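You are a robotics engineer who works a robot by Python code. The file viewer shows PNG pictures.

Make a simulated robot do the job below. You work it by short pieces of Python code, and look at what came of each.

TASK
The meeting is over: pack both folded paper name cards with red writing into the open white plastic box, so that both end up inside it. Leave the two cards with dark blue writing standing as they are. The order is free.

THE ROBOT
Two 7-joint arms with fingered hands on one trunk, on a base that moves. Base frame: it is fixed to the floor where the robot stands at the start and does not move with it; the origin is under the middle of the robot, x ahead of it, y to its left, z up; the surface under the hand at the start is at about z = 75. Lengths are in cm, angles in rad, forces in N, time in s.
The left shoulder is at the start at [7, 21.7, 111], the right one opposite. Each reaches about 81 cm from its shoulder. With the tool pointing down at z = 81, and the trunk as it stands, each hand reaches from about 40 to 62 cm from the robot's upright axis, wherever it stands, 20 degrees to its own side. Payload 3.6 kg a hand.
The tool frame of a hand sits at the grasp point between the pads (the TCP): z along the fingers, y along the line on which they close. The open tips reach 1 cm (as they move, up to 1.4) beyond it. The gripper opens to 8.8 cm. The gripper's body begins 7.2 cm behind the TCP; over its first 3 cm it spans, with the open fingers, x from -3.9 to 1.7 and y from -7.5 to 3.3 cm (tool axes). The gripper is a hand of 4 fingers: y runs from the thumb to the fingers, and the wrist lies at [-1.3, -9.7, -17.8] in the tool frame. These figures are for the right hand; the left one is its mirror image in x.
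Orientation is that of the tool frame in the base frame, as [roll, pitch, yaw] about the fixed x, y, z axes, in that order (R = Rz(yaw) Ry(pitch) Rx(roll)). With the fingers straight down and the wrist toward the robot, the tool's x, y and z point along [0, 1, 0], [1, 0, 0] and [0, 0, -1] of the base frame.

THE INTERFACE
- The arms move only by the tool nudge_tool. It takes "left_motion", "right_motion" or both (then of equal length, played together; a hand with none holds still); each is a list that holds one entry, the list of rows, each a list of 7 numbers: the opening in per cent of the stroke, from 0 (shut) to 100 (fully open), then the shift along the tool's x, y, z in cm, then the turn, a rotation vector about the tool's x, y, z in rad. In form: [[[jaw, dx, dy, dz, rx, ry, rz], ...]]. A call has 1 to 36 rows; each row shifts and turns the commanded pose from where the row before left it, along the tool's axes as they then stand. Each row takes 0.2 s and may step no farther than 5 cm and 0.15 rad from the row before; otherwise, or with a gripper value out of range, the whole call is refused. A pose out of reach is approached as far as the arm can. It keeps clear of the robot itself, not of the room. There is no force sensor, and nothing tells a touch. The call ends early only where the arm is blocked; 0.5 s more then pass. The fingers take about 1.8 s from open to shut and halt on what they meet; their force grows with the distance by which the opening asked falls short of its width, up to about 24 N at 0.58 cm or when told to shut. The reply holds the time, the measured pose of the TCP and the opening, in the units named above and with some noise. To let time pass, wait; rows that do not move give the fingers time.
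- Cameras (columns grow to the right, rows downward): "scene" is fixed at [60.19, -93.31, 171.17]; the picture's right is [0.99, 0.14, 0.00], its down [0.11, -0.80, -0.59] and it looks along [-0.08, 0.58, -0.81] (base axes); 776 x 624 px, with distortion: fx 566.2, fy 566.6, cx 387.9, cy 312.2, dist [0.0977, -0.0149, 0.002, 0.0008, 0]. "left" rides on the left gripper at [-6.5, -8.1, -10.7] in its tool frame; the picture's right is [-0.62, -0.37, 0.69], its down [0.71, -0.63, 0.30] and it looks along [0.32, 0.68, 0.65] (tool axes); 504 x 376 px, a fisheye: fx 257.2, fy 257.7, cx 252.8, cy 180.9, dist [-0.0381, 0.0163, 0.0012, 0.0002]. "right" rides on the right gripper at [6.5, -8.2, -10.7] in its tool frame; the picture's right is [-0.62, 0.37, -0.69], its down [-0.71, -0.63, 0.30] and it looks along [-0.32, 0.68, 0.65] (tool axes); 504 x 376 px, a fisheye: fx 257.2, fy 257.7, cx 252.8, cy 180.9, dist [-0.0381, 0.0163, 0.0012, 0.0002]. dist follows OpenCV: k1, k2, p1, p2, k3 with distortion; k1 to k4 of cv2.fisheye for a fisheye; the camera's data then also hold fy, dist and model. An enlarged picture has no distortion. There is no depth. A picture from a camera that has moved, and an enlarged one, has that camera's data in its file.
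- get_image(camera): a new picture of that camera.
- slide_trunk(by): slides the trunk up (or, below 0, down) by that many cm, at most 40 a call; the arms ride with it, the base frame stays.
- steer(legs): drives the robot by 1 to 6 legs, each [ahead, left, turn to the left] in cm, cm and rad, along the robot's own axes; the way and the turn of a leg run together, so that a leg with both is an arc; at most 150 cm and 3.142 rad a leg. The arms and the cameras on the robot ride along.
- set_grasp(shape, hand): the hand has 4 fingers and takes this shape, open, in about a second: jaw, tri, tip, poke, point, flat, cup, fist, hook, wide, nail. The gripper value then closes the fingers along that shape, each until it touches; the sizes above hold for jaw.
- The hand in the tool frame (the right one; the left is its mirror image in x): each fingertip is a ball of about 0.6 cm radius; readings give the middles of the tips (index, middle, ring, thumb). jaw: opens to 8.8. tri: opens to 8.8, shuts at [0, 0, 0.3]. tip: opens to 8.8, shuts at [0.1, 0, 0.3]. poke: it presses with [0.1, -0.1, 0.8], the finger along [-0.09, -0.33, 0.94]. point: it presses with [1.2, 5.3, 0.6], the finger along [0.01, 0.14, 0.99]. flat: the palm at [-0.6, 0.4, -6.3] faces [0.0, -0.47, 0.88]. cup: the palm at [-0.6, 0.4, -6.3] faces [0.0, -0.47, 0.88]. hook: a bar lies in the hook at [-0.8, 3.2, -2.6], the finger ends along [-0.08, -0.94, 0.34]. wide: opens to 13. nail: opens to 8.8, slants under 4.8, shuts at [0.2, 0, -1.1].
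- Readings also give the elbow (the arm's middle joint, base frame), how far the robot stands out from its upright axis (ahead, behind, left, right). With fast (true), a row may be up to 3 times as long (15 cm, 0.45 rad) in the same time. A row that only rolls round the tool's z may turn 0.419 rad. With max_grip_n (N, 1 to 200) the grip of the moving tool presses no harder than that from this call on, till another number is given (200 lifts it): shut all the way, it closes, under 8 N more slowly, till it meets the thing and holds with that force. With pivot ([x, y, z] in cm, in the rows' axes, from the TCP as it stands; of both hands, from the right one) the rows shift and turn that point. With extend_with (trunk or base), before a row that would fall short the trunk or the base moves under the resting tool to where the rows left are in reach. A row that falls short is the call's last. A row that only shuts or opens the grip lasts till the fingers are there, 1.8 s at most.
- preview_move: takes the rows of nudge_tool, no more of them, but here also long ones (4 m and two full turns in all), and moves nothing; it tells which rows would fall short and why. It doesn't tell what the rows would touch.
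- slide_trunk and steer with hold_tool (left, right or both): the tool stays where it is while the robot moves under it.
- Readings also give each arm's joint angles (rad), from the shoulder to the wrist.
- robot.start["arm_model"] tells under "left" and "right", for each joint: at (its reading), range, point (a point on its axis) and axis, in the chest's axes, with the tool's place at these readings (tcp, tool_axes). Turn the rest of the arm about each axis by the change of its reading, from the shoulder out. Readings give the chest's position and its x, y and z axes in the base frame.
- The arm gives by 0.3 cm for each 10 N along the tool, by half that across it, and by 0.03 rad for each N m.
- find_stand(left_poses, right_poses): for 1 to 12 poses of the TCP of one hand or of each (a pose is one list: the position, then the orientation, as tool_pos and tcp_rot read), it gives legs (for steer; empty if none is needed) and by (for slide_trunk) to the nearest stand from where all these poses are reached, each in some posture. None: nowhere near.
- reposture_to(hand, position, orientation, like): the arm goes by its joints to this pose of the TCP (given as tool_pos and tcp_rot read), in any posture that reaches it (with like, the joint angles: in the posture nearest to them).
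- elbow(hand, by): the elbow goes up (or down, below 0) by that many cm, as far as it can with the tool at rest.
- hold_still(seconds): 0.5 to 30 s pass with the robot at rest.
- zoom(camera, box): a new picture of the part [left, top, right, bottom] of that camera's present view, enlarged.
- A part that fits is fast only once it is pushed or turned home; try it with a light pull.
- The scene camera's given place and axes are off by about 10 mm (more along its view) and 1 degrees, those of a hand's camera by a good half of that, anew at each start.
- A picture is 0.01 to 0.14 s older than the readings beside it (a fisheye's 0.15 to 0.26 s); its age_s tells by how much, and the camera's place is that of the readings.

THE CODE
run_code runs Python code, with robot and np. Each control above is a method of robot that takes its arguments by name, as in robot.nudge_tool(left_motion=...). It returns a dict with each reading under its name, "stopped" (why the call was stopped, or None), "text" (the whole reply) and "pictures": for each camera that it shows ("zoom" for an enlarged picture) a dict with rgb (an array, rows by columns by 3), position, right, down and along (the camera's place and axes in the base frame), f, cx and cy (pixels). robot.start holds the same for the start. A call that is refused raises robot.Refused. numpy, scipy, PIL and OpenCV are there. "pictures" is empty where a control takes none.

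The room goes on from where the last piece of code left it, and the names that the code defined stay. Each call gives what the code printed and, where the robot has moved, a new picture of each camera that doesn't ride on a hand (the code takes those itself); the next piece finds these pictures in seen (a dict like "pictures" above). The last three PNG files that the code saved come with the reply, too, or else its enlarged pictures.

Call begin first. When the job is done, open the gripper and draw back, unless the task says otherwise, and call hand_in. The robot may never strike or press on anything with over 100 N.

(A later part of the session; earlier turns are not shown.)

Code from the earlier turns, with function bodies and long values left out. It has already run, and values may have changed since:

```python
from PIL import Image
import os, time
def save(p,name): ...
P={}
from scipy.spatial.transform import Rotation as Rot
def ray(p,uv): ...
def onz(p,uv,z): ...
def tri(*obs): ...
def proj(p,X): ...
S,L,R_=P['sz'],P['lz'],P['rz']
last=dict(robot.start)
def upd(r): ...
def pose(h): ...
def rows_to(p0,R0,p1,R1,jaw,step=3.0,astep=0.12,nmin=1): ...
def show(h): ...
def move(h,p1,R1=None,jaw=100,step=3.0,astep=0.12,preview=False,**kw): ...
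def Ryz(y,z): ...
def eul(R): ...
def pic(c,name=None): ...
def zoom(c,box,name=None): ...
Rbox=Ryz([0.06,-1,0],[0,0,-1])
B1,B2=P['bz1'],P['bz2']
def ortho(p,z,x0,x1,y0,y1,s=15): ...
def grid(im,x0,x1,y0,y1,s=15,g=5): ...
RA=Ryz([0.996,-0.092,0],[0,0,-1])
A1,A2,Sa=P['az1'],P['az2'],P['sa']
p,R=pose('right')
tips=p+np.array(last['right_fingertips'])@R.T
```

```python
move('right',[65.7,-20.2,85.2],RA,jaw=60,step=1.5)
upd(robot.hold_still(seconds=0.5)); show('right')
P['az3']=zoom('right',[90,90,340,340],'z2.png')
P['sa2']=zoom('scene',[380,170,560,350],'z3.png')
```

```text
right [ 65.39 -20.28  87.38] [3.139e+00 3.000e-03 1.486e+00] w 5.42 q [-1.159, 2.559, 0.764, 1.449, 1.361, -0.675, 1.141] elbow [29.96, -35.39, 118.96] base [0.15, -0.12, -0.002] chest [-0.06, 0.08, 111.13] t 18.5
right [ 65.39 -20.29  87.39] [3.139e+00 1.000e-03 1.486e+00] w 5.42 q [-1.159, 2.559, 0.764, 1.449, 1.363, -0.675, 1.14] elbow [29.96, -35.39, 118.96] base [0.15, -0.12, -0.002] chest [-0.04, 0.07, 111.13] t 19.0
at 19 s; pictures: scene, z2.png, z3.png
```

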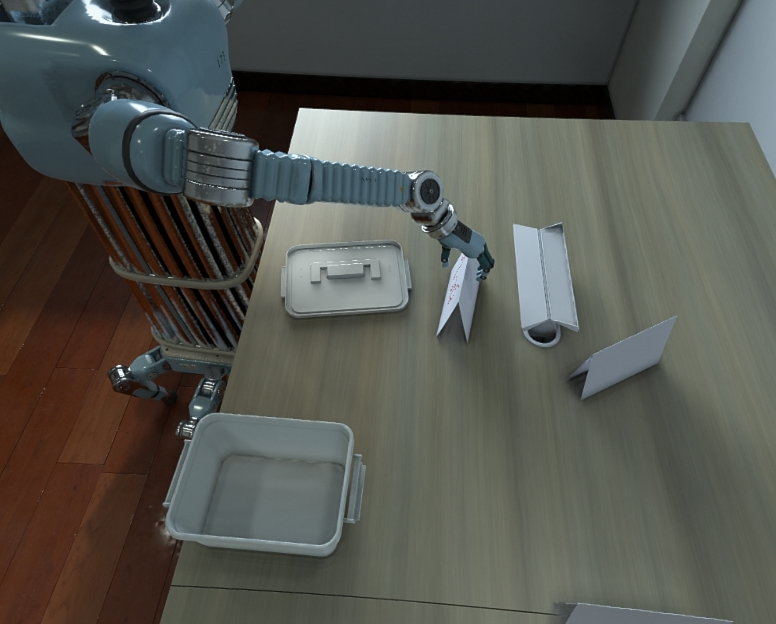

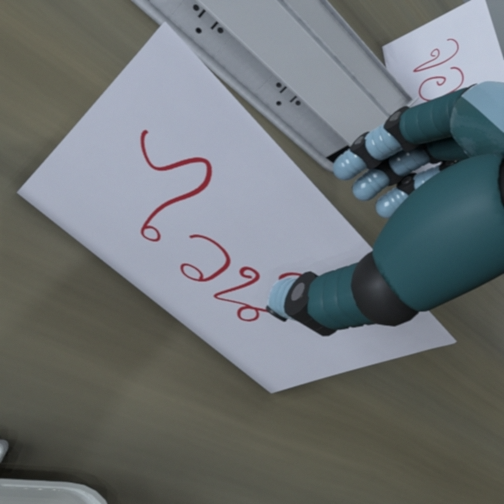

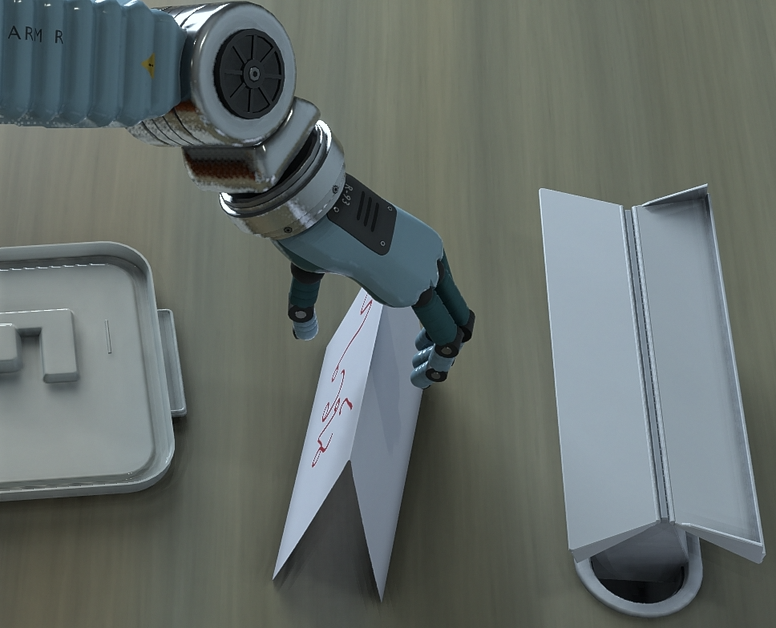

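```python
print(last['text'][:300])
move('right',[65.5,-20.2,97],RA,jaw=60,step=2)
AM=robot.start['arm_model']
def fk(h,q,full=False):
    m=AM[h]; R=np.eye(3); t=np.zeros(3); pts=[]
    for i in range(7):
        a=np.array(m['axis'][i]); a=a/np.linalg.norm(a); p=np.array(m['point'][i])
        pts.append(R@p+t)
        Ri=Rot.from_rotvec(a*(q[i]-m['at'][i])).as_matrix()
        t=t+R@(p-Ri@p); R=R@Ri
    T=R@np.array(m['tcp'])+t; Rt=R@np.array(m['tool_axes']).T
    return (T,Rt,np.array(pts)) if full else (T,Rt)
def chest(): return np.array(last['chest position']),np.array(last['chest axes']).T
T,Rt=fk('right',last['right_joint angles']); print(T+chest()[0],eul(Rt))
from scipy.optimize import least_squares
def ik(h,p,R,c=None,th=None,q0=None,n=25,seed=0,w=0.03):
    if c is None: c,Rc=chest()
    else: Rc=Rot.from_euler('z',th).as_matrix()
    pl=Rc.T@(np.array(p)-np.array(c)); Rl=Rc.T@R
    lo,hi=np.array(AM[h]['range']).T; mid=(lo+hi)/2; half=(hi-lo)/2
    rng=np.random.default_rng(seed); out=[]
    for k in range(n if q0 is None else 1):
        qi=rng.uniform(lo,hi) if q0 is None else np.clip(q0,lo+1e-3,hi-1e-3)
        def f(q):
            T,Rt=fk(h,q); return np.r_[T-pl,20*Rot.from_matrix(Rl.T@Rt).as_rotvec(),w*10*((q-mid)/half)**3]
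        s=least_squares(f,qi,bounds=(lo,hi),max_nfev=60)
        e=np.linalg.norm(s.fun[:6])
        if e<0.3 and not any(np.abs(s.x-o[1]).max()<0.3 for o in out):
            el=Rc@fk(h,s.x,True)[2][3]+c
            out.append((round(float(np.minimum(s.x-lo,hi-s.x).min()),2),s.x.round(2),el.round(0)))
    return sorted(out,key=lambda o:-o[0])
t0=time.time()
for o in ik('right',[65.7,-20.2,85.2],RA,n=10): print(o)
print(time.time()-t0)
```

```text
time: 19.0
left_tool_pos: [38.07, 27.82, 113.84]
left_tcp_rot: [3.141, 0.0, 1.569]
left_width: 8.75
left_shape: jaw
left_fingertips: [[-0.5, 4.9, 0.23], [0.9, 4.97, 0.25], [2.31, 4.99, -0.01], [-0.02, -4.97, 0.06]]
left_joint angles: [2.122, 1.525, -1.36, 2.288, -1.496, 1.662, -2.375]
left_elbow: [1
right [ 65.37 -20.17  96.9 ] [ 3.138 -0.007  1.473] w 5.42 q [-1.002, 2.524, 0.838, 1.459, 1.548, -0.831, 0.969] elbow [28.17, -36.05, 122.29] base [0.15, -0.12, -0.002] chest [0.08, 0.01, 111.14] t 20.5
[ 65.45460689 -20.04178884  96.90319321] [3.140310160175365, -0.008156586244540742, 1.4749592129473115]
(0.92, array([ 1.25,  0.73, -1.34,  1.41,  0.85, -1.09,  0.88]), array([ 29., -38., 105.]))
(0.75, array([ 0.92,  0.59, -0.83,  1.41,  0.59, -1.26,  0.67]), array([ 28., -35.,  98.]))
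(0.74, array([ 1.52,  0.74, -1.73,  1.41, -2.12,  0.95, -2.14]), array([ 30., -38., 109.]))
1.109337329864502
at 21 s; pictures: scene
```

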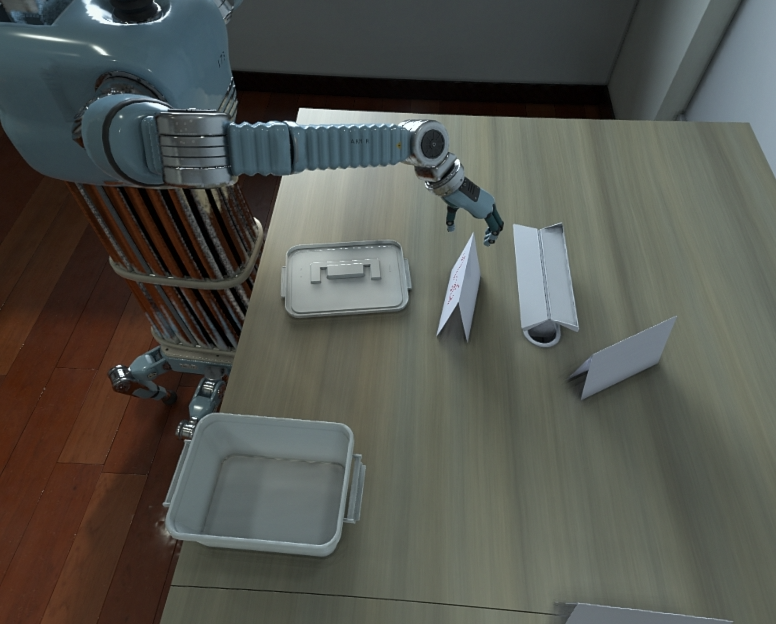

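```python
bx=np.array([np.cos(0.048),np.sin(0.048),0]); by=np.array([-bx[1],bx[0],0]); ez=np.array([0,0,1.])
BC=np.array([38.4,-65.1,75.3])
def Rplace(s,phi,beta=0):
    # s=+1: fingers and ridge toward +y
    u=s*by; z=-(np.sin(phi)*u+np.cos(phi)*ez); y=np.cos(phi)*u-np.sin(phi)*ez
    R=Ryz(y,z); return R@Rot.from_rotvec([0,beta,0]).as_matrix()
for s in (1,-1):
    for ph in (0,0.65):
        print(s,ph); 
        for o in ik('right',BC+[0,0,11],Rplace(s,ph),n=10): print('  ',o)
move('right',[60,-22,108],RA,jaw=60)
sol=ik('right',[60,-24,108],RA,q0=[1.4,0.75,-1.34,1.41,0.85,-1.2,0.88]); print(sol)
```

```text
1 0
1 0.65
   (0.75, array([-0.3 ,  1.82, -0.15,  1.26, -1.19,  1.22,  1.17]), array([ 12., -49., 116.]))
   (0.65, array([-0.19,  1.65, -0.06,  1.26,  1.72, -1.36, -1.94]), array([ 10., -49., 113.]))
   (0.64, array([1.69, 0.24, 1.83, 1.26, 1.37, 1.33, 0.06]), array([ 33., -31., 113.]))
   (0.0, array([ 1.92,  0.33,  2.06,  1.26, -2.11, -1.14, -3.  ]), array([ 31., -33., 118.]))
   (0.0, array([-0.86,  2.55, -0.71,  1.26, -2.86, -0.91, -2.66]), array([ 25., -39., 124.]))
-1 0
   (0.78, array([ 0.49,  1.79, -0.87,  1.63,  1.05, -1.18,  1.68]), array([  7., -49., 115.]))
   (0.61, array([ 0.  ,  1.96, -0.58,  1.63, -1.92,  1.01, -1.37]), array([ 10., -48., 120.]))
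   (0.48, array([ 0.79,  0.08,  1.1 ,  1.63, -0.85, -1.36,  0.18]), array([ 27., -27.,  93.]))
   (0.4, array([-0.62,  1.26,  0.65,  1.63, -2.46,  1.48, -1.72]), array([  5., -49., 104.]))
   (0.37, array([ 1.54, -0.03,  1.74,  1.63, -1.46, -0.76, -0.12]), array([ 35., -24., 110.]))
   (0.22, array([ 2.28,  0.36,  2.34,  1.63, -0.34,  0.21, -1.99]), array([ 27., -33., 126.]))
   (0.17, array([ 0.62,  0.18,  0.97,  1.63,  2.46,  1.48, -2.84]), array([ 24., -29.,  90.]))
-1 0.65
   (0.54, array([ 0.83,  1.51, -0.94,  0.99, -1.54,  1.47, -2.16]), array([ 11., -49., 110.]))
   (0.54, array([ 1.52,  0.46,  1.69,  0.99, -1.59, -1.47,  0.07]), array([ 31., -37., 110.]))
   (0.09, array([ 1.99,  0.62,  2.2 ,  0.99,  0.73,  1.13, -2.91]), array([ 27., -40., 118.]))
   (0.0, array([ 1.18,  0.48,  1.32,  0.99,  2.1 ,  1.72, -3.  ]), array([ 29., -37., 103.]))
right [ 60.18 -21.99 108.13] [-3.138e+00  1.000e-03  1.483e+00] w 5.42 q [-0.73, 2.377, 0.88, 1.613, 1.669, -1.056, 0.848] elbow [22.93, -39.18, 126.05] base [0.15, -0.12, -0.002] chest [-0.02, 0.02, 111.21] t 22.0
[(0.6, array([ 1.81,  0.94, -1.46,  1.62,  1.28, -1.4 ,  0.78]), array([ 25., -42., 116.]))]
at 22 s; pictures: scene
```

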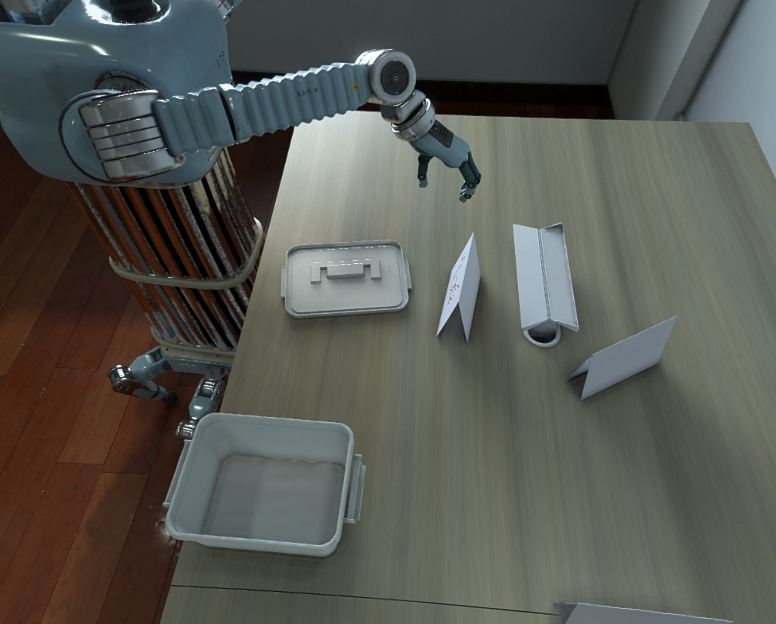

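```python
r=upd(robot.reposture_to(hand='right',position=[60,-24,106],orientation=eul(RA),like=[1.7,0.8,-1.4,1.6,1.2,-1.4,0.75])); print(r['stopped']); show('right')
move('right',[65.7,-20.2,93],RA,jaw=60,step=2)
move('right',[65.7,-20.2,85.2],RA,jaw=60,step=1.5,preview=True)
```

```text
None
right [ 59.98 -24.03 106.19] [ 3.141 -0.005  1.478] w 5.42 q [1.63, 0.942, -1.288, 1.653, 1.178, -1.435, 0.775] elbow [25.35, -42.71, 113.17] base [0.15, -0.12, -0.002] chest [-0.08, -0.01, 111.36] t 27.1
right [ 65.88 -20.39  92.77] [3.141 0.006 1.476] w 5.42 q [1.417, 0.75, -1.391, 1.442, 0.974, -1.18, 0.85] elbow [28.95, -38.55, 108.83] base [0.15, -0.12, -0.002] chest [0.0, 0.0, 111.91] t 29.1
every row is in reach
right fingertips at the last pose, as now bent (base frame): [[68.8, -19.8, 84.8], [68.8, -21.2, 84.9], [68.6, -22.6, 85.2], [62.3, -19.7, 84.9]]
at 29 s; pictures: scene
```

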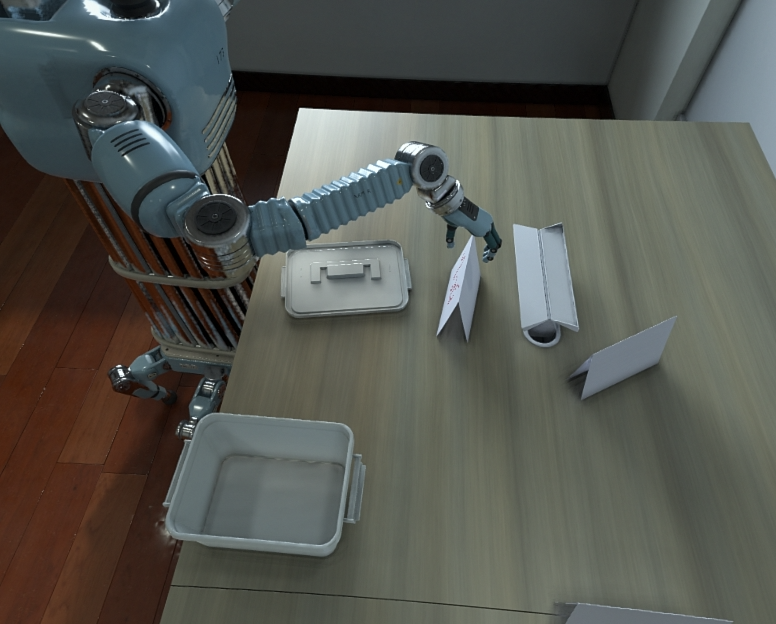

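```python
upd(robot.hold_still(seconds=0.5))
move('right',[65.7,-20.2,85.2],RA,jaw=60,step=1.5)
upd(robot.hold_still(seconds=0.5)); show('right')
def grip(h,jaw,n=1,**kw):
    r=upd(robot.nudge_tool(**{h+'_motion':[[[float(jaw),0,0,0,0,0,0]]*n]},**kw)); show(h); print(last[h+'_fingertips'],r['stopped']); return r
p,_=pose('right')
if np.linalg.norm(p-[65.7,-20.2,85.2])<0.6:
    grip('right',30)
    grip('right',0,3,max_grip_n=4)
    upd(robot.hold_still(seconds=1.0)); show('right'); print(last['right_fingertips'])
P['az3']=zoom('right',[90,90,340,340],'z2.png')
P['sa2']=zoom('scene',[380,170,560,350],'z3.png')
```

```text
right [ 65.31 -19.89  85.21] [-3.14   0.005  1.476] w 5.42 q [1.302, 0.738, -1.422, 1.429, 0.876, -1.077, 0.918] elbow [28.65, -38.19, 105.27] base [0.15, -0.12, -0.002] chest [0.06, -0.08, 111.14] t 31.2
right [ 65.33 -19.9   85.19] [-3.14   0.005  1.476] w 5.42 q [1.302, 0.738, -1.422, 1.428, 0.876, -1.075, 0.918] elbow [28.65, -38.19, 105.27] base [0.15, -0.12, -0.002] chest [0.05, -0.07, 111.14] t 31.7
right [ 65.31 -19.89  85.21] [3.139 0.005 1.477] w 2.44 q [1.302, 0.738, -1.422, 1.428, 0.876, -1.075, 0.918] elbow [28.65, -38.19, 105.27] base [0.15, -0.12, -0.002] chest [0.03, -0.07, 111.14] t 33.0
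[[0.5, 1.85, 0.44], [-0.86, 1.94, 0.32], [-2.38, 2.02, 0.02], [0.06, -1.86, 0.32]] None
right [ 65.32 -19.89  85.21] [3.139 0.005 1.477] w 0.0 q [1.302, 0.738, -1.422, 1.428, 0.876, -1.075, 0.918] elbow [28.65, -38.19, 105.27] base [0.15, -0.12, -0.002] chest [0.03, -0.07, 111.14] t 34.7
[[0.64, 0.25, 0.39], [-0.95, 0.3, 0.46], [-2.31, -0.09, 0.01], [-0.01, -0.7, 0.47]] None
right [ 65.32 -19.89  85.22] [3.139 0.005 1.477] w 0.0 q [1.302, 0.738, -1.422, 1.428, 0.876, -1.075, 0.918] elbow [28.65, -38.19, 105.27] base [0.15, -0.12, -0.002] chest [0.03, -0.07, 111.14] t 35.8
[[0.7, 0.42, 0.41], [-0.95, 0.3, 0.46], [-2.31, -0.09, 0.01], [0.06, -0.65, 0.46]]
at 36 s; pictures: scene, z2.png, z3.png
```

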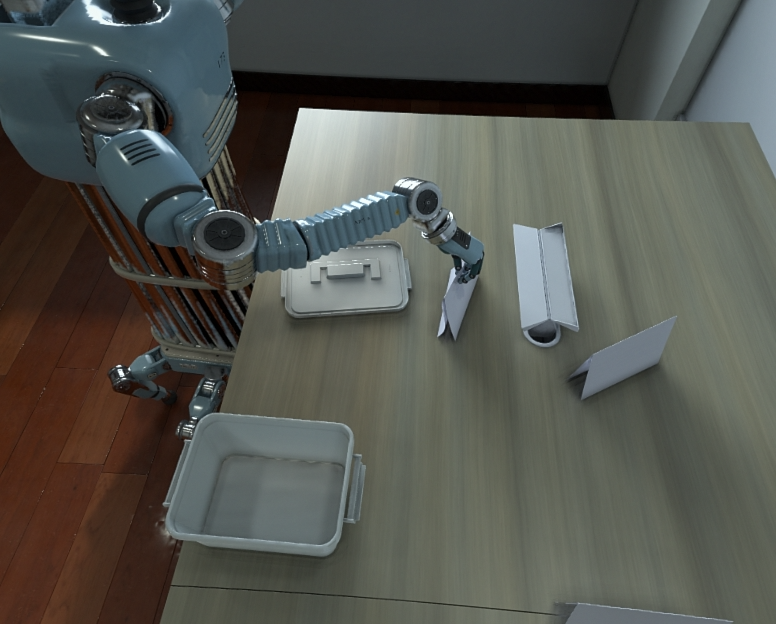

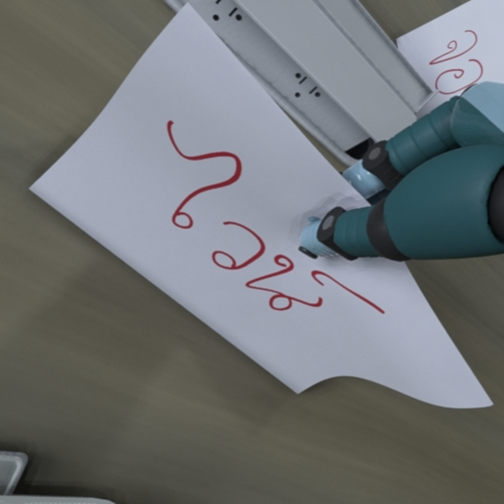

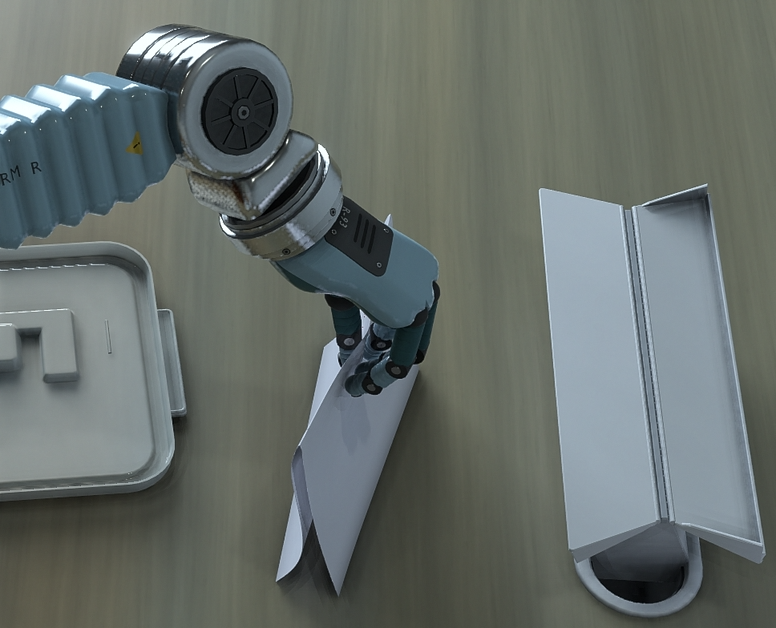

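```python
p,R=pose('right')
move('right',p+[0,0,4],R,jaw=0,step=0.8)
move('right',p+[-3,0,14],R,jaw=0,step=1.5)
upd(robot.hold_still(seconds=1.0)); print(last['right_fingertips'])
P['az4']=zoom('right',[90,90,340,340],'z2.png')
P['sa3']=zoom('scene',[360,130,560,330],'z3.png')
P['l1']=pic('left','z1.png')
```

```text
right [ 65.39 -20.14  89.37] [3.139 0.005 1.477] w 0.0 q [1.353, 0.75, -1.381, 1.452, 0.923, -1.148, 0.878] elbow [28.72, -38.65, 106.85] base [0.15, -0.12, -0.002] chest [0.04, -0.07, 111.14] t 37.3
right [ 62.27 -19.94  99.08] [3.141 0.005 1.477] w 0.0 q [1.534, 0.829, -1.36, 1.606, 1.058, -1.333, 0.878] elbow [27.9, -40.12, 110.89] base [0.15, -0.12, -0.002] chest [0.16, -0.1, 111.2] t 39.3
[[0.7, 0.42, 0.41], [-0.95, 0.3, 0.46], [-2.31, -0.09, 0.01], [0.06, -0.65, 0.46]]
at 40 s; pictures: scene, z2.png, z3.png, z1.png
```

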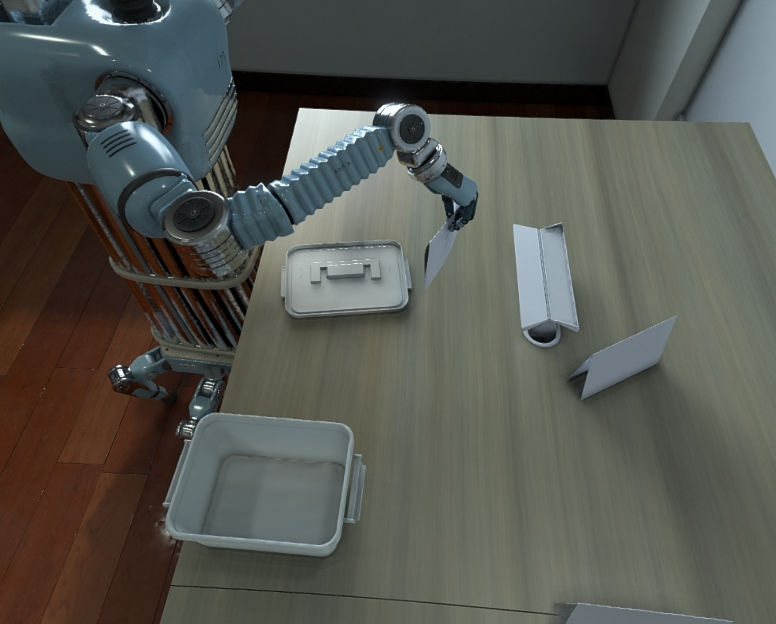

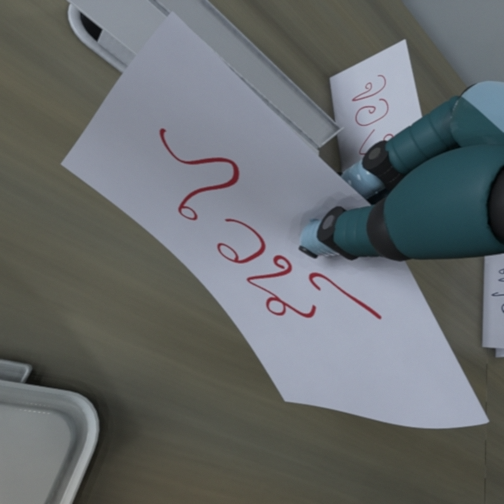

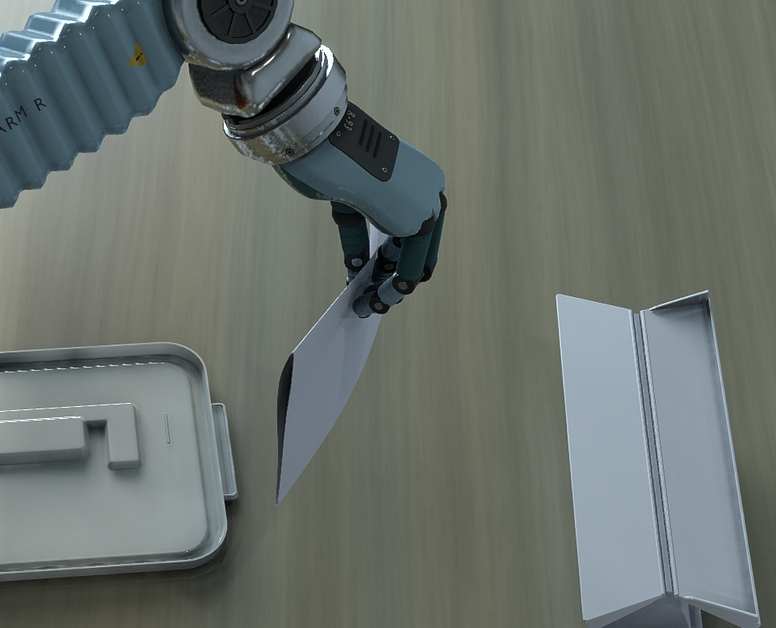

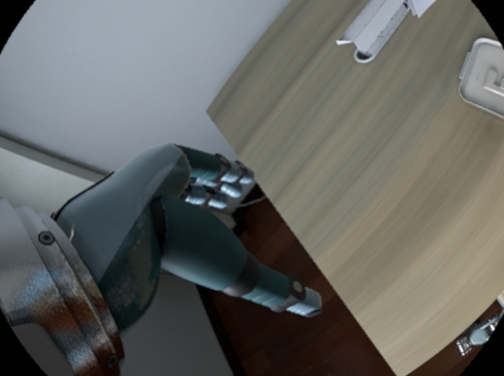

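```python
A4,S3=P['az4'],P['sa3']
p,R=pose('right')
def corr_scene(pp): 
    q=dict(pp); q['position']=np.array(pp['position'])+[0.6,0,0]; return q
def corr_hand(pp,R):
    q=dict(pp); q['position']=np.array(pp['position'])-R@np.array([0.45,0.18,0.04]); return q
A4c=corr_hand(A4,R); S3c=corr_scene(S3)
for n,a,b in [('ridge-',(489,422),(293,353)),('bottom-',(284,401),(278,503))]:
    X,e=tri((A4c,a),(S3c,b)); print(n,(R.T@(X-p)).round(2),e)
for n,a in [('ridge+',(171,12)),('bottom+',(62,163))]:
    o,d=ray(A4c,a); o=R.T@(o-p); d=R.T@d
    print(n,[(o+d*(y-o[1])/d[1]).round(1).tolist() for y in (0,-0.5,-1,-1.5)])
# plan with base shifted to the right
for cy in (0,-20,-30,-40):
    c=np.array([0.06*(-cy),cy,111.1])
    print(cy)
    for pp,RR in [(BC+[0,0,26],Rplace(1,0.3)),(BC+[0,0,9],Rplace(1,0.65))]:
        print('   ',ik('right',pp,RR,c=c,th=0.06,q0=[1.2,0.9,-1.2,1.5,1.2,-1.3,-1.0]))
```

```text
ridge- [-8.38 -2.79 -2.53] [0.17, 0.17]
bottom- [-8.5  -3.04 10.08] [0.06, 0.06]
ridge+ [[8.7, 0.0, -1.9], [8.6, -0.5, -2.4], [8.4, -1.0, -2.9], [8.2, -1.5, -3.5]]
bottom+ [[9.0, 0.0, 12.1], [8.8, -0.5, 10.7], [8.6, -1.0, 9.3], [8.4, -1.5, 7.9]]
0
    [(0.0, array([ 2.15,  1.41, -1.9 ,  0.73,  1.74, -2.01, -2.17]), array([ 16., -48., 114.]))]
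    [(0.72, array([ 0.53,  1.68, -0.87,  1.27,  1.76, -1.28, -1.96]), array([ 11., -49., 113.]))]
-20
    [(0.4, array([ 0.71,  1.93, -0.63,  1.78,  2.21, -1.61, -1.55]), array([  8., -68., 119.]))]
    [(0.5, array([ 0.49,  1.84, -0.85,  2.02,  1.65, -1.17, -1.3 ]), array([ 10., -69., 117.]))]
-30
    [(0.45, array([ 0.73,  1.88, -0.54,  2.06,  2.2 , -1.53, -1.24]), array([  9., -78., 118.]))]
    [(0.29, array([ 0.06,  1.78, -0.37,  2.22,  1.55, -1.2 , -0.95]), array([ 14., -78., 116.]))]
-40
    [(0.28, array([ 1.29,  1.55, -0.95,  2.23,  2.04, -1.61, -0.8 ]), array([ 16., -89., 112.]))]
    [(0.19, array([ 1.13,  1.38, -1.36,  2.32,  1.36, -1.47, -0.62]), array([ 20., -87., 108.]))]
at 40 s; pictures: none, as the robot has not moved
```

```python
move('right',[52,-20,104],R,jaw=0,step=2)
r=upd(robot.steer(legs=[[0,-22,0]])); print(r['stopped']); show('right'); print(last['stands out'])
def Rcard(s,phi): return Rplace(s,phi)@Rot.from_euler('z',-0.133).as_matrix()
move('right',[46,-58,104],Rcard(1,0.3),jaw=0,step=2.5,astep=0.08,preview=True)
```

```text
right [ 52.1  -20.04 104.13] [3.137 0.006 1.477] w 0.0 q [1.58, 1.051, -1.25, 2.023, 1.155, -1.536, 1.011] elbow [23.39, -44.44, 112.53] base [0.15, -0.12, -0.002] chest [0.12, -0.07, 111.2] t 41.9
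stopped in leg 1: the robot was blocked (the scanner: something stands in the base's way); the commanded pose is now the measured one
right [ 52.3  -33.91 104.14] [-3.141  0.     1.476] w 0.0 q [1.578, 1.049, -1.25, 2.018, 1.159, -1.532, 1.009] elbow [23.01, -58.41, 112.16] base [0.2, -13.88, -0.002] chest [0.08, -13.88, 111.17] t 48.4
[55.9, 31.8, 55.9, 51.5]
every row is in reach
right fingertips at the last pose, as now bent (base frame): [[45.2, -57.8, 103.5], [46.9, -57.6, 103.5], [48.2, -57.6, 104.0], [46.1, -58.6, 103.8]]
at 48 s; pictures: scene
```

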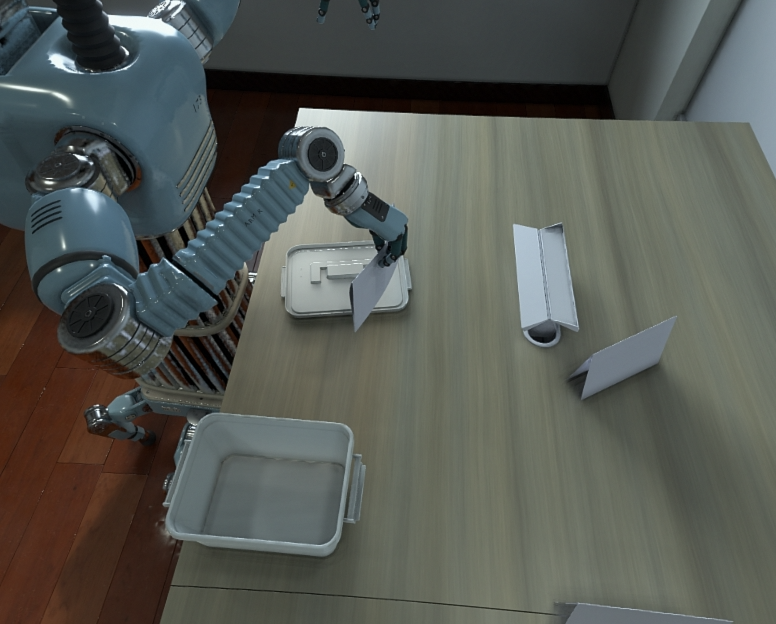

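```python
move('right',[42,-60,105],Rcard(1,0.4),jaw=0,step=2.0,astep=0.07)
upd(robot.hold_still(seconds=0.7)); show('right')
P['c1']=pic('right','right.png')
P['sc1']=zoom('scene',[120,300,420,590],'z1.png')
```

```text
right [ 41.98 -59.95 105.11] [-2.737 -0.055 -2.972] w 0.0 q [1.592, 1.388, -1.199, 1.522, 1.82, -2.014, -1.494] elbow [14.83, -62.45, 113.01] base [0.2, -13.88, -0.002] chest [-0.0, -13.95, 111.62] t 54.6
right [ 41.99 -59.95 105.12] [-2.737 -0.055 -2.972] w 0.0 q [1.592, 1.388, -1.199, 1.522, 1.82, -2.014, -1.492] elbow [14.83, -62.45, 113.01] base [0.2, -13.88, -0.002] chest [0.02, -13.95, 111.6] t 55.3
at 55 s; pictures: scene, right.png, z1.png
```

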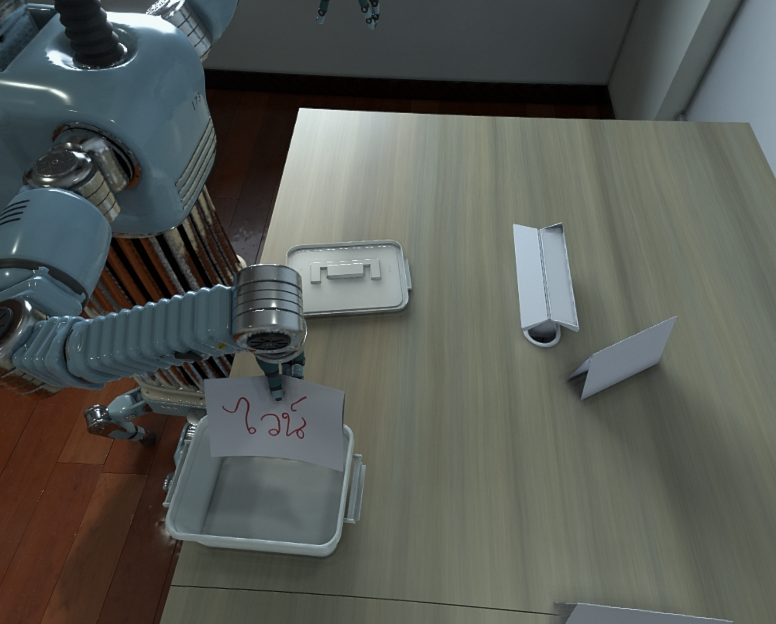

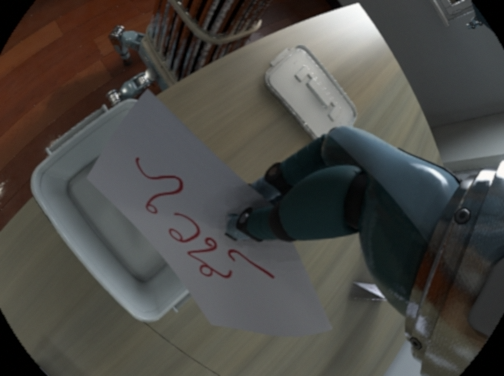

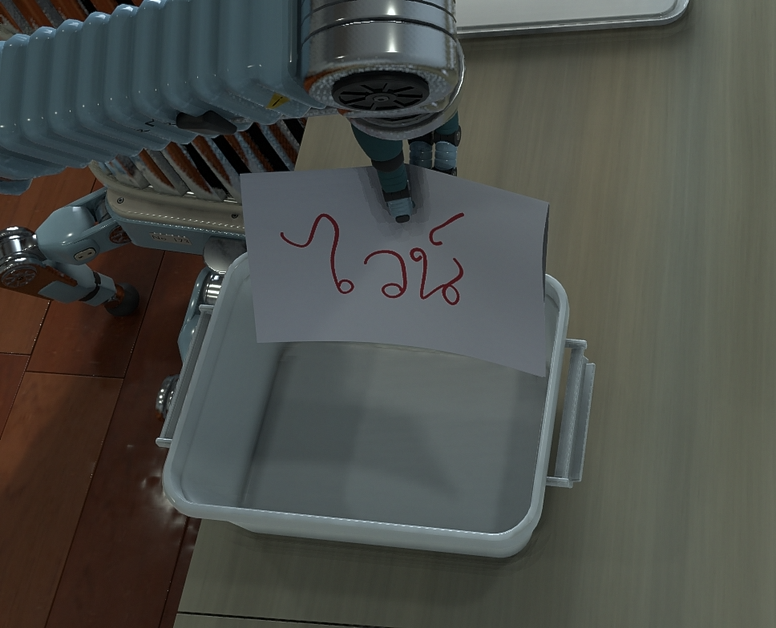

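```python
p,R=pose('right'); tips=p+np.array(last['right_fingertips'])@R.T
SC=P['sc1']; print(proj(SC,tips).round(0), 'thumb seen (400,209) ->', onz(SC,(400,209),tips[3,2]).round(2), tips[3].round(2))
C1=corr_hand(P['c1'],R); SCc=dict(SC); SCc['position']=np.array(SC['position'])+(tips[3]-onz(SC,(400,209),tips[3,2]))
for n,a,b in [('ridge+',(147,89),(240,174)),('bottom+',(86,178),(257,343)),('bottom-',(210,323),(545,376)),('ridge-',(332,331),(549,202))]:
    X,e=tri((C1,a),(SCc,b)); print(n,(R.T@(X-p)).round(2),e)
ext=(20,56,-80,-51)
Image.fromarray(np.vstack([np.hstack([grid(ortho(q,zz,*ext,s=14),*ext,s=14) for q in (C1,corr_hand(B2,Rbox),SCc)]) for zz in (75.4,86)])).save('z1.png')
```

```text
[[407. 200.]
 [435. 202.]
 [457. 200.]
 [421. 210.]] thumb seen (400,209) -> [ 41.02 -60.62 104.86] [ 42.27 -60.54 104.86]
ridge+ [ 8.77 -0.32 -1.98] [0.05, 0.05]
bottom+ [ 9.2  -0.77 10.9 ] [0.05, 0.05]
bottom- [-8.75 -3.31 11.4 ] [0.03, 0.03]
ridge- [-9.01 -2.75 -1.91] [0.04, 0.04]
at 55 s; pictures: z1.png
```

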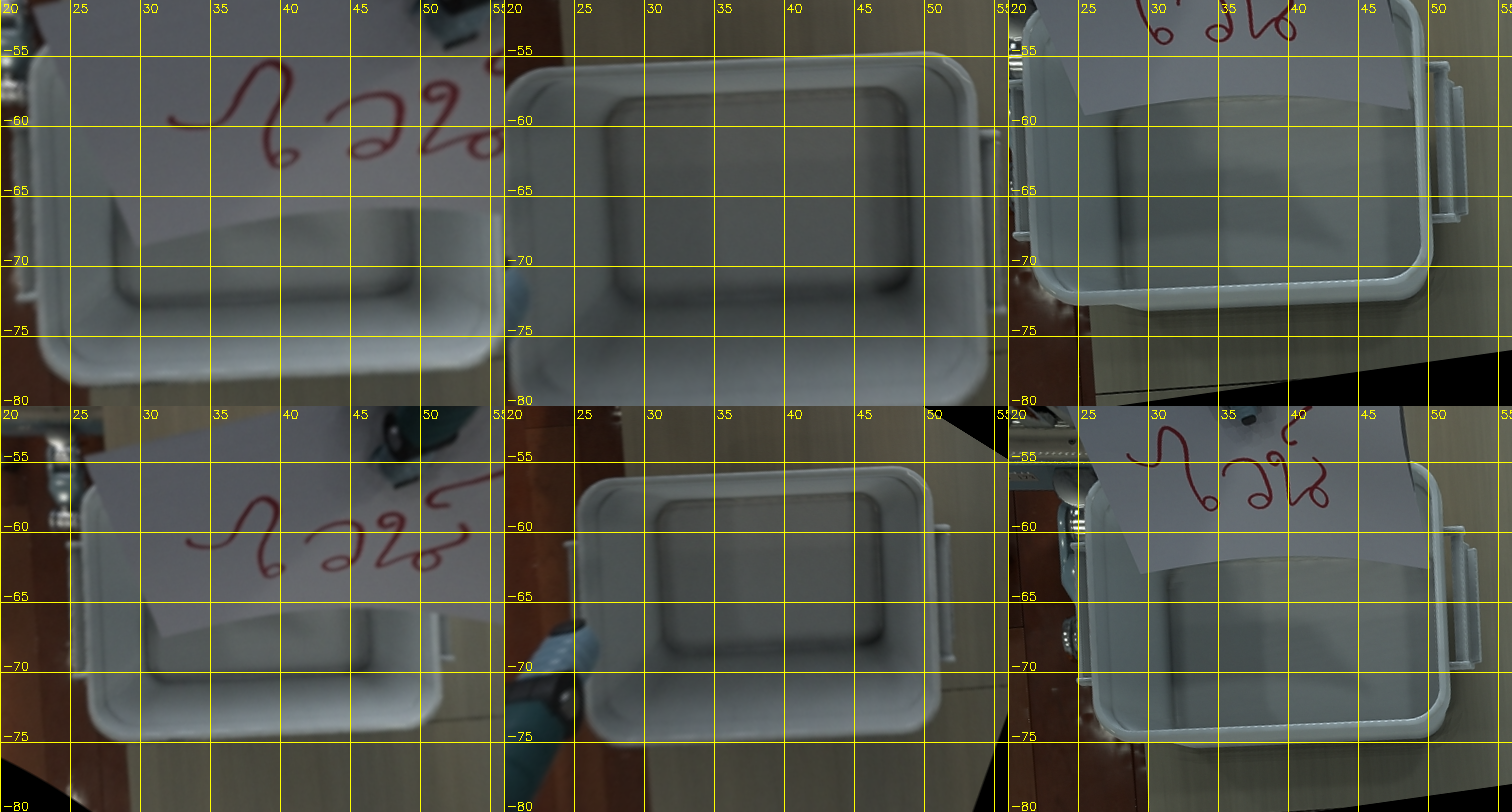

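```python
BC=np.array([38.5,-65.0,75.3])
phi=np.radians(33); RP=Rcard(1,phi)
chordA=np.array([0.2,-2.05,11.1])
tgt=BC+by*(-7.4+1.1)+[0,0,1.0]
pP=tgt-RP@chordA; print(pP)
move('right',pP+[0,0,15],RP,jaw=0,step=1.5,astep=0.05)
move('right',pP,RP,jaw=0,step=1.5,preview=True)
upd(robot.hold_still(seconds=0.5))
move('right',pP+[0,0,6],RP,jaw=0,step=1.0)
upd(robot.hold_still(seconds=0.5)); show('right')
P['c2']=pic('right','right.png')
P['sc2']=zoom('scene',[120,330,400,590],'z1.png')
```

```text
[ 38.35585102 -63.53340014  84.48814898]
right [ 38.34 -63.65  99.45] [-2.575 -0.065 -2.979] w 0.0 q [1.482, 1.599, -1.257, 1.738, 1.693, -1.857, -1.566] elbow [9.22, -63.58, 112.33] base [0.21, -13.88, -0.002] chest [0.02, -13.97, 111.6] t 56.9
every row is in reach
right fingertips at the last pose, as now bent (base frame): [[37.6, -63.5, 84.0], [39.2, -63.2, 83.8], [40.6, -63.1, 84.3], [38.5, -64.0, 84.3]]
right [ 38.3  -63.52  90.46] [-2.57  -0.073 -2.98 ] w 0.0 q [1.335, 1.628, -1.36, 1.775, 1.653, -1.618, -1.581] elbow [8.11, -63.48, 111.36] base [0.2, -13.88, -0.002] chest [0.08, -13.91, 111.11] t 59.6
right [ 38.3  -63.51  90.48] [-2.57  -0.073 -2.98 ] w 0.0 q [1.335, 1.628, -1.36, 1.775, 1.653, -1.618, -1.581] elbow [8.11, -63.48, 111.36] base [0.2, -13.88, -0.002] chest [0.07, -13.91, 111.11] t 60.1
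at 60 s; pictures: scene, right.png, z1.png
```

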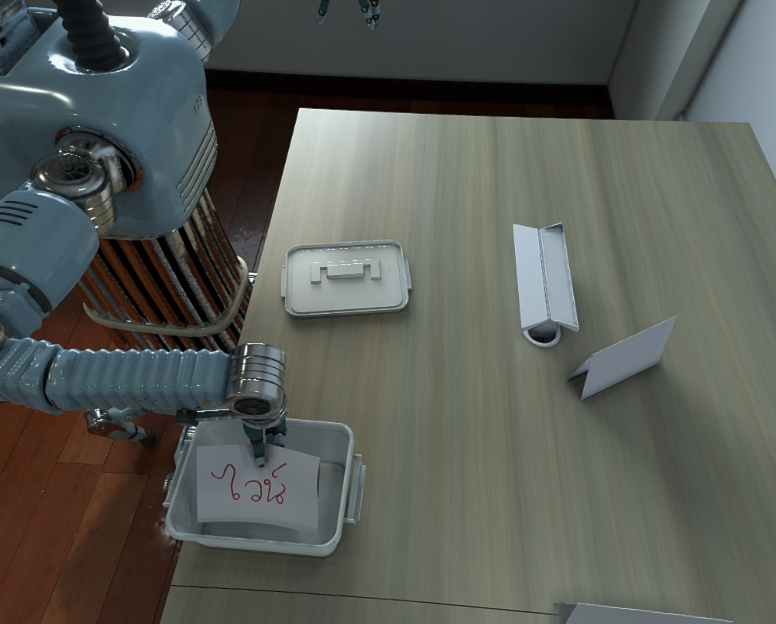

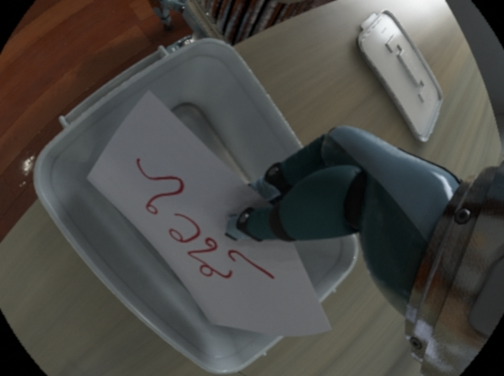

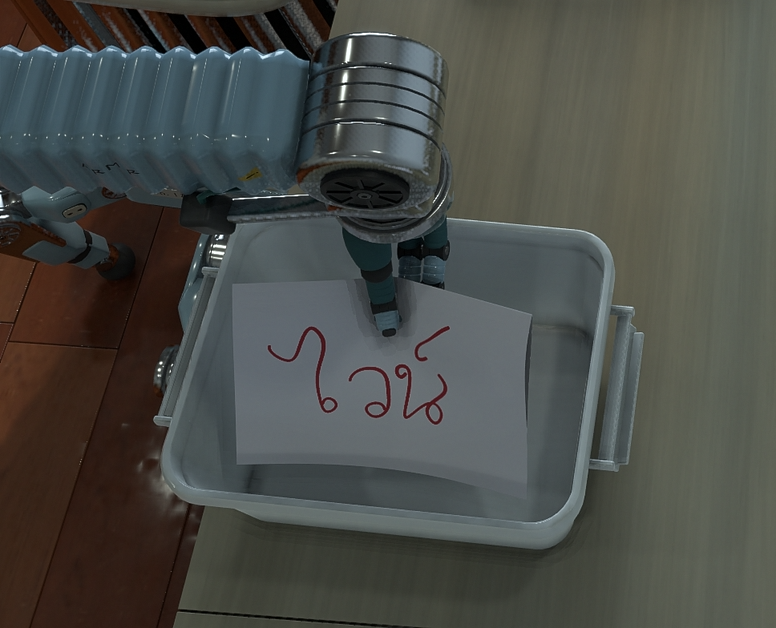

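```python
move('right',pP+[0.1,0,0],RP,jaw=0,step=0.8)
upd(robot.hold_still(seconds=0.5)); show('right')
P['c3']=pic('right','right.png')
P['sc3']=zoom('scene',[140,360,400,580],'z1.png')
```

```text
right [ 38.42 -63.51  84.47] [-2.57  -0.074 -2.981] w 0.0 q [1.236, 1.6, -1.433, 1.745, 1.621, -1.45, -1.593] elbow [9.35, -63.37, 110.75] base [0.2, -13.88, -0.002] chest [0.08, -13.91, 111.11] t 62.2
right [ 38.4  -63.51  84.46] [-2.57  -0.073 -2.98 ] w 0.0 q [1.236, 1.602, -1.433, 1.745, 1.621, -1.449, -1.593] elbow [8.88, -63.62, 110.6] base [0.2, -13.88, -0.002] chest [0.08, -13.91, 111.11] t 62.7
at 63 s; pictures: scene, right.png, z1.png
```

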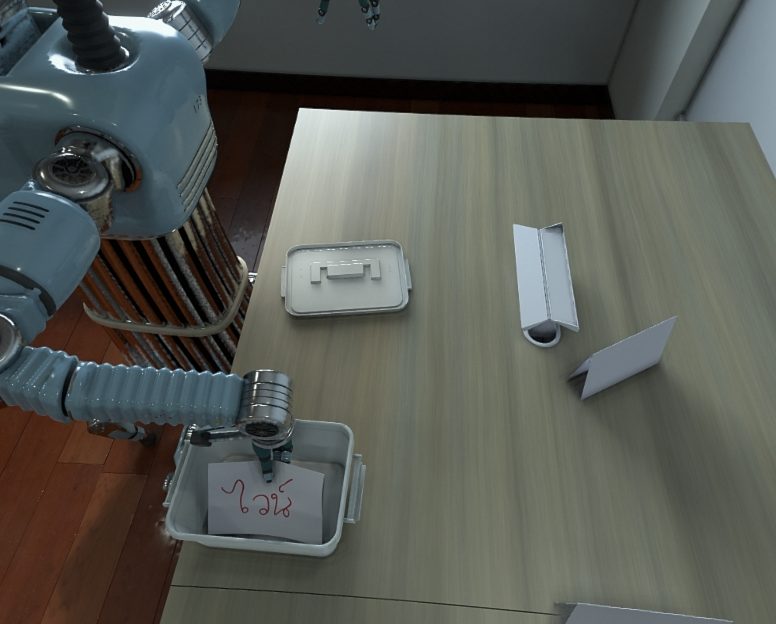

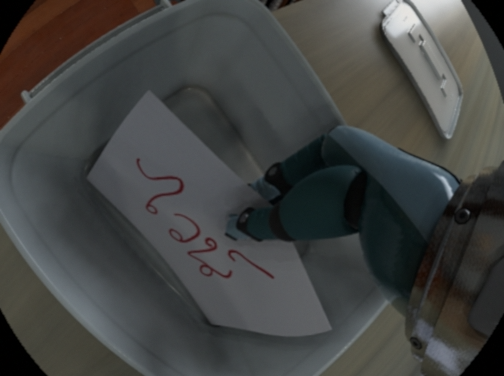

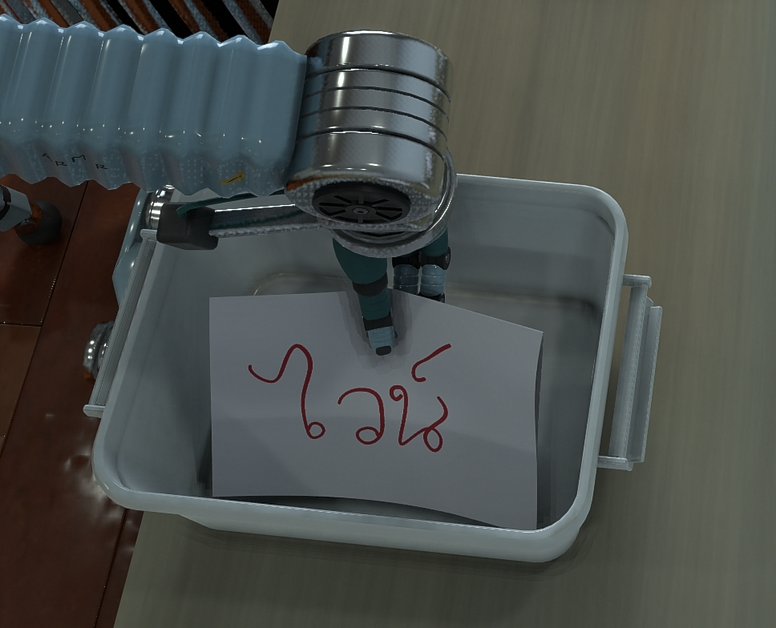

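```python
r=upd(robot.nudge_tool(right_motion=[[[float(j),0,0,0,0,0,0] for j in (5,10,15,20,25,25)]])); show('right'); print(last['right_fingertips'])
upd(robot.hold_still(seconds=0.7))
P['c4']=pic('right','right.png')
P['sc4']=zoom('scene',[140,360,400,580],'z1.png')
```

```text
right [ 38.4  -63.51  84.47] [-2.57  -0.073 -2.98 ] w 2.4 q [1.236, 1.602, -1.433, 1.745, 1.621, -1.449, -1.593] elbow [8.88, -63.62, 110.6] base [0.2, -13.88, -0.002] chest [0.07, -13.9, 111.11] t 65.0
[[0.46, 1.67, 0.29], [-0.91, 1.71, 0.33], [-2.27, 1.67, -0.02], [0.0, -1.82, 0.25]]
at 66 s; pictures: scene, right.png, z1.png
```

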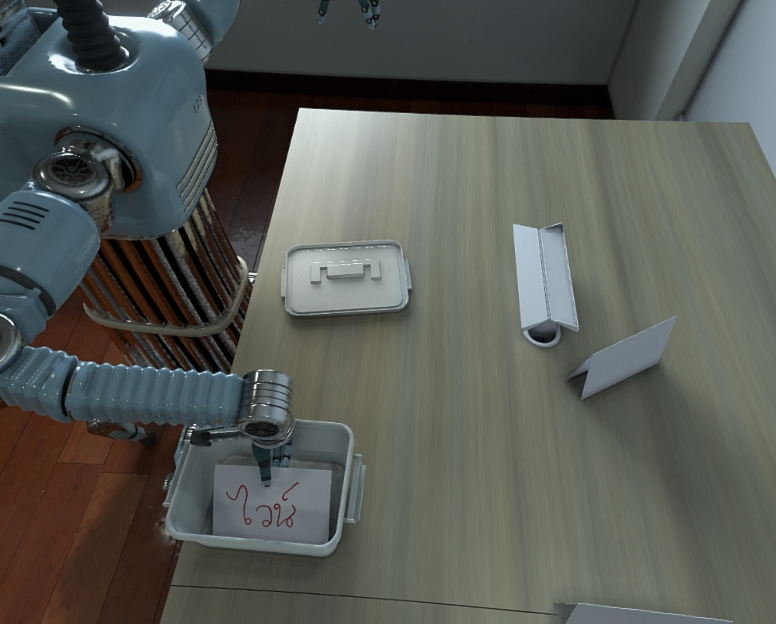

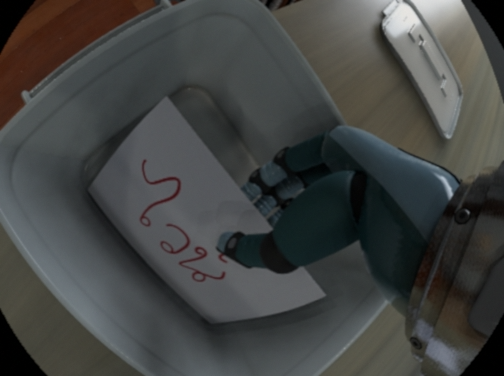

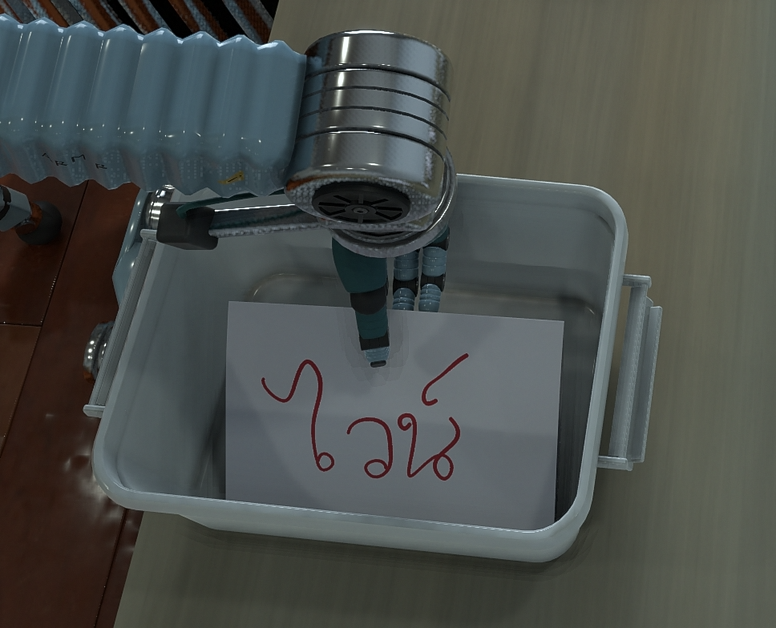

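```python
p,R=pose('right')
move('right',p-R[:,2]*3.0,R,jaw=25,step=0.4)
upd(robot.hold_still(seconds=1.0))
P['c5']=pic('right','z2.png')
p,R=pose('right')
move('right',p+[0,1,9],R,jaw=25,step=1.2)
upd(robot.hold_still(seconds=1.0))
P['c6']=pic('right','right.png')
P['sc6']=zoom('scene',[140,360,400,580],'z1.png')
```

```text
right [ 38.47 -61.91  87.07] [-2.57  -0.073 -2.98 ] w 2.41 q [1.265, 1.611, -1.384, 1.806, 1.632, -1.522, -1.539] elbow [8.73, -63.29, 111.08] base [0.2, -13.88, -0.002] chest [0.08, -13.9, 111.11] t 67.9
right [ 38.4  -60.81  96.18] [-2.57  -0.073 -2.98 ] w 2.41 q [1.365, 1.599, -1.218, 1.826, 1.695, -1.777, -1.484] elbow [9.06, -63.42, 111.8] base [0.2, -13.88, -0.002] chest [0.07, -13.89, 111.11] t 70.9
at 72 s; pictures: scene, z2.png, right.png, z1.png
```

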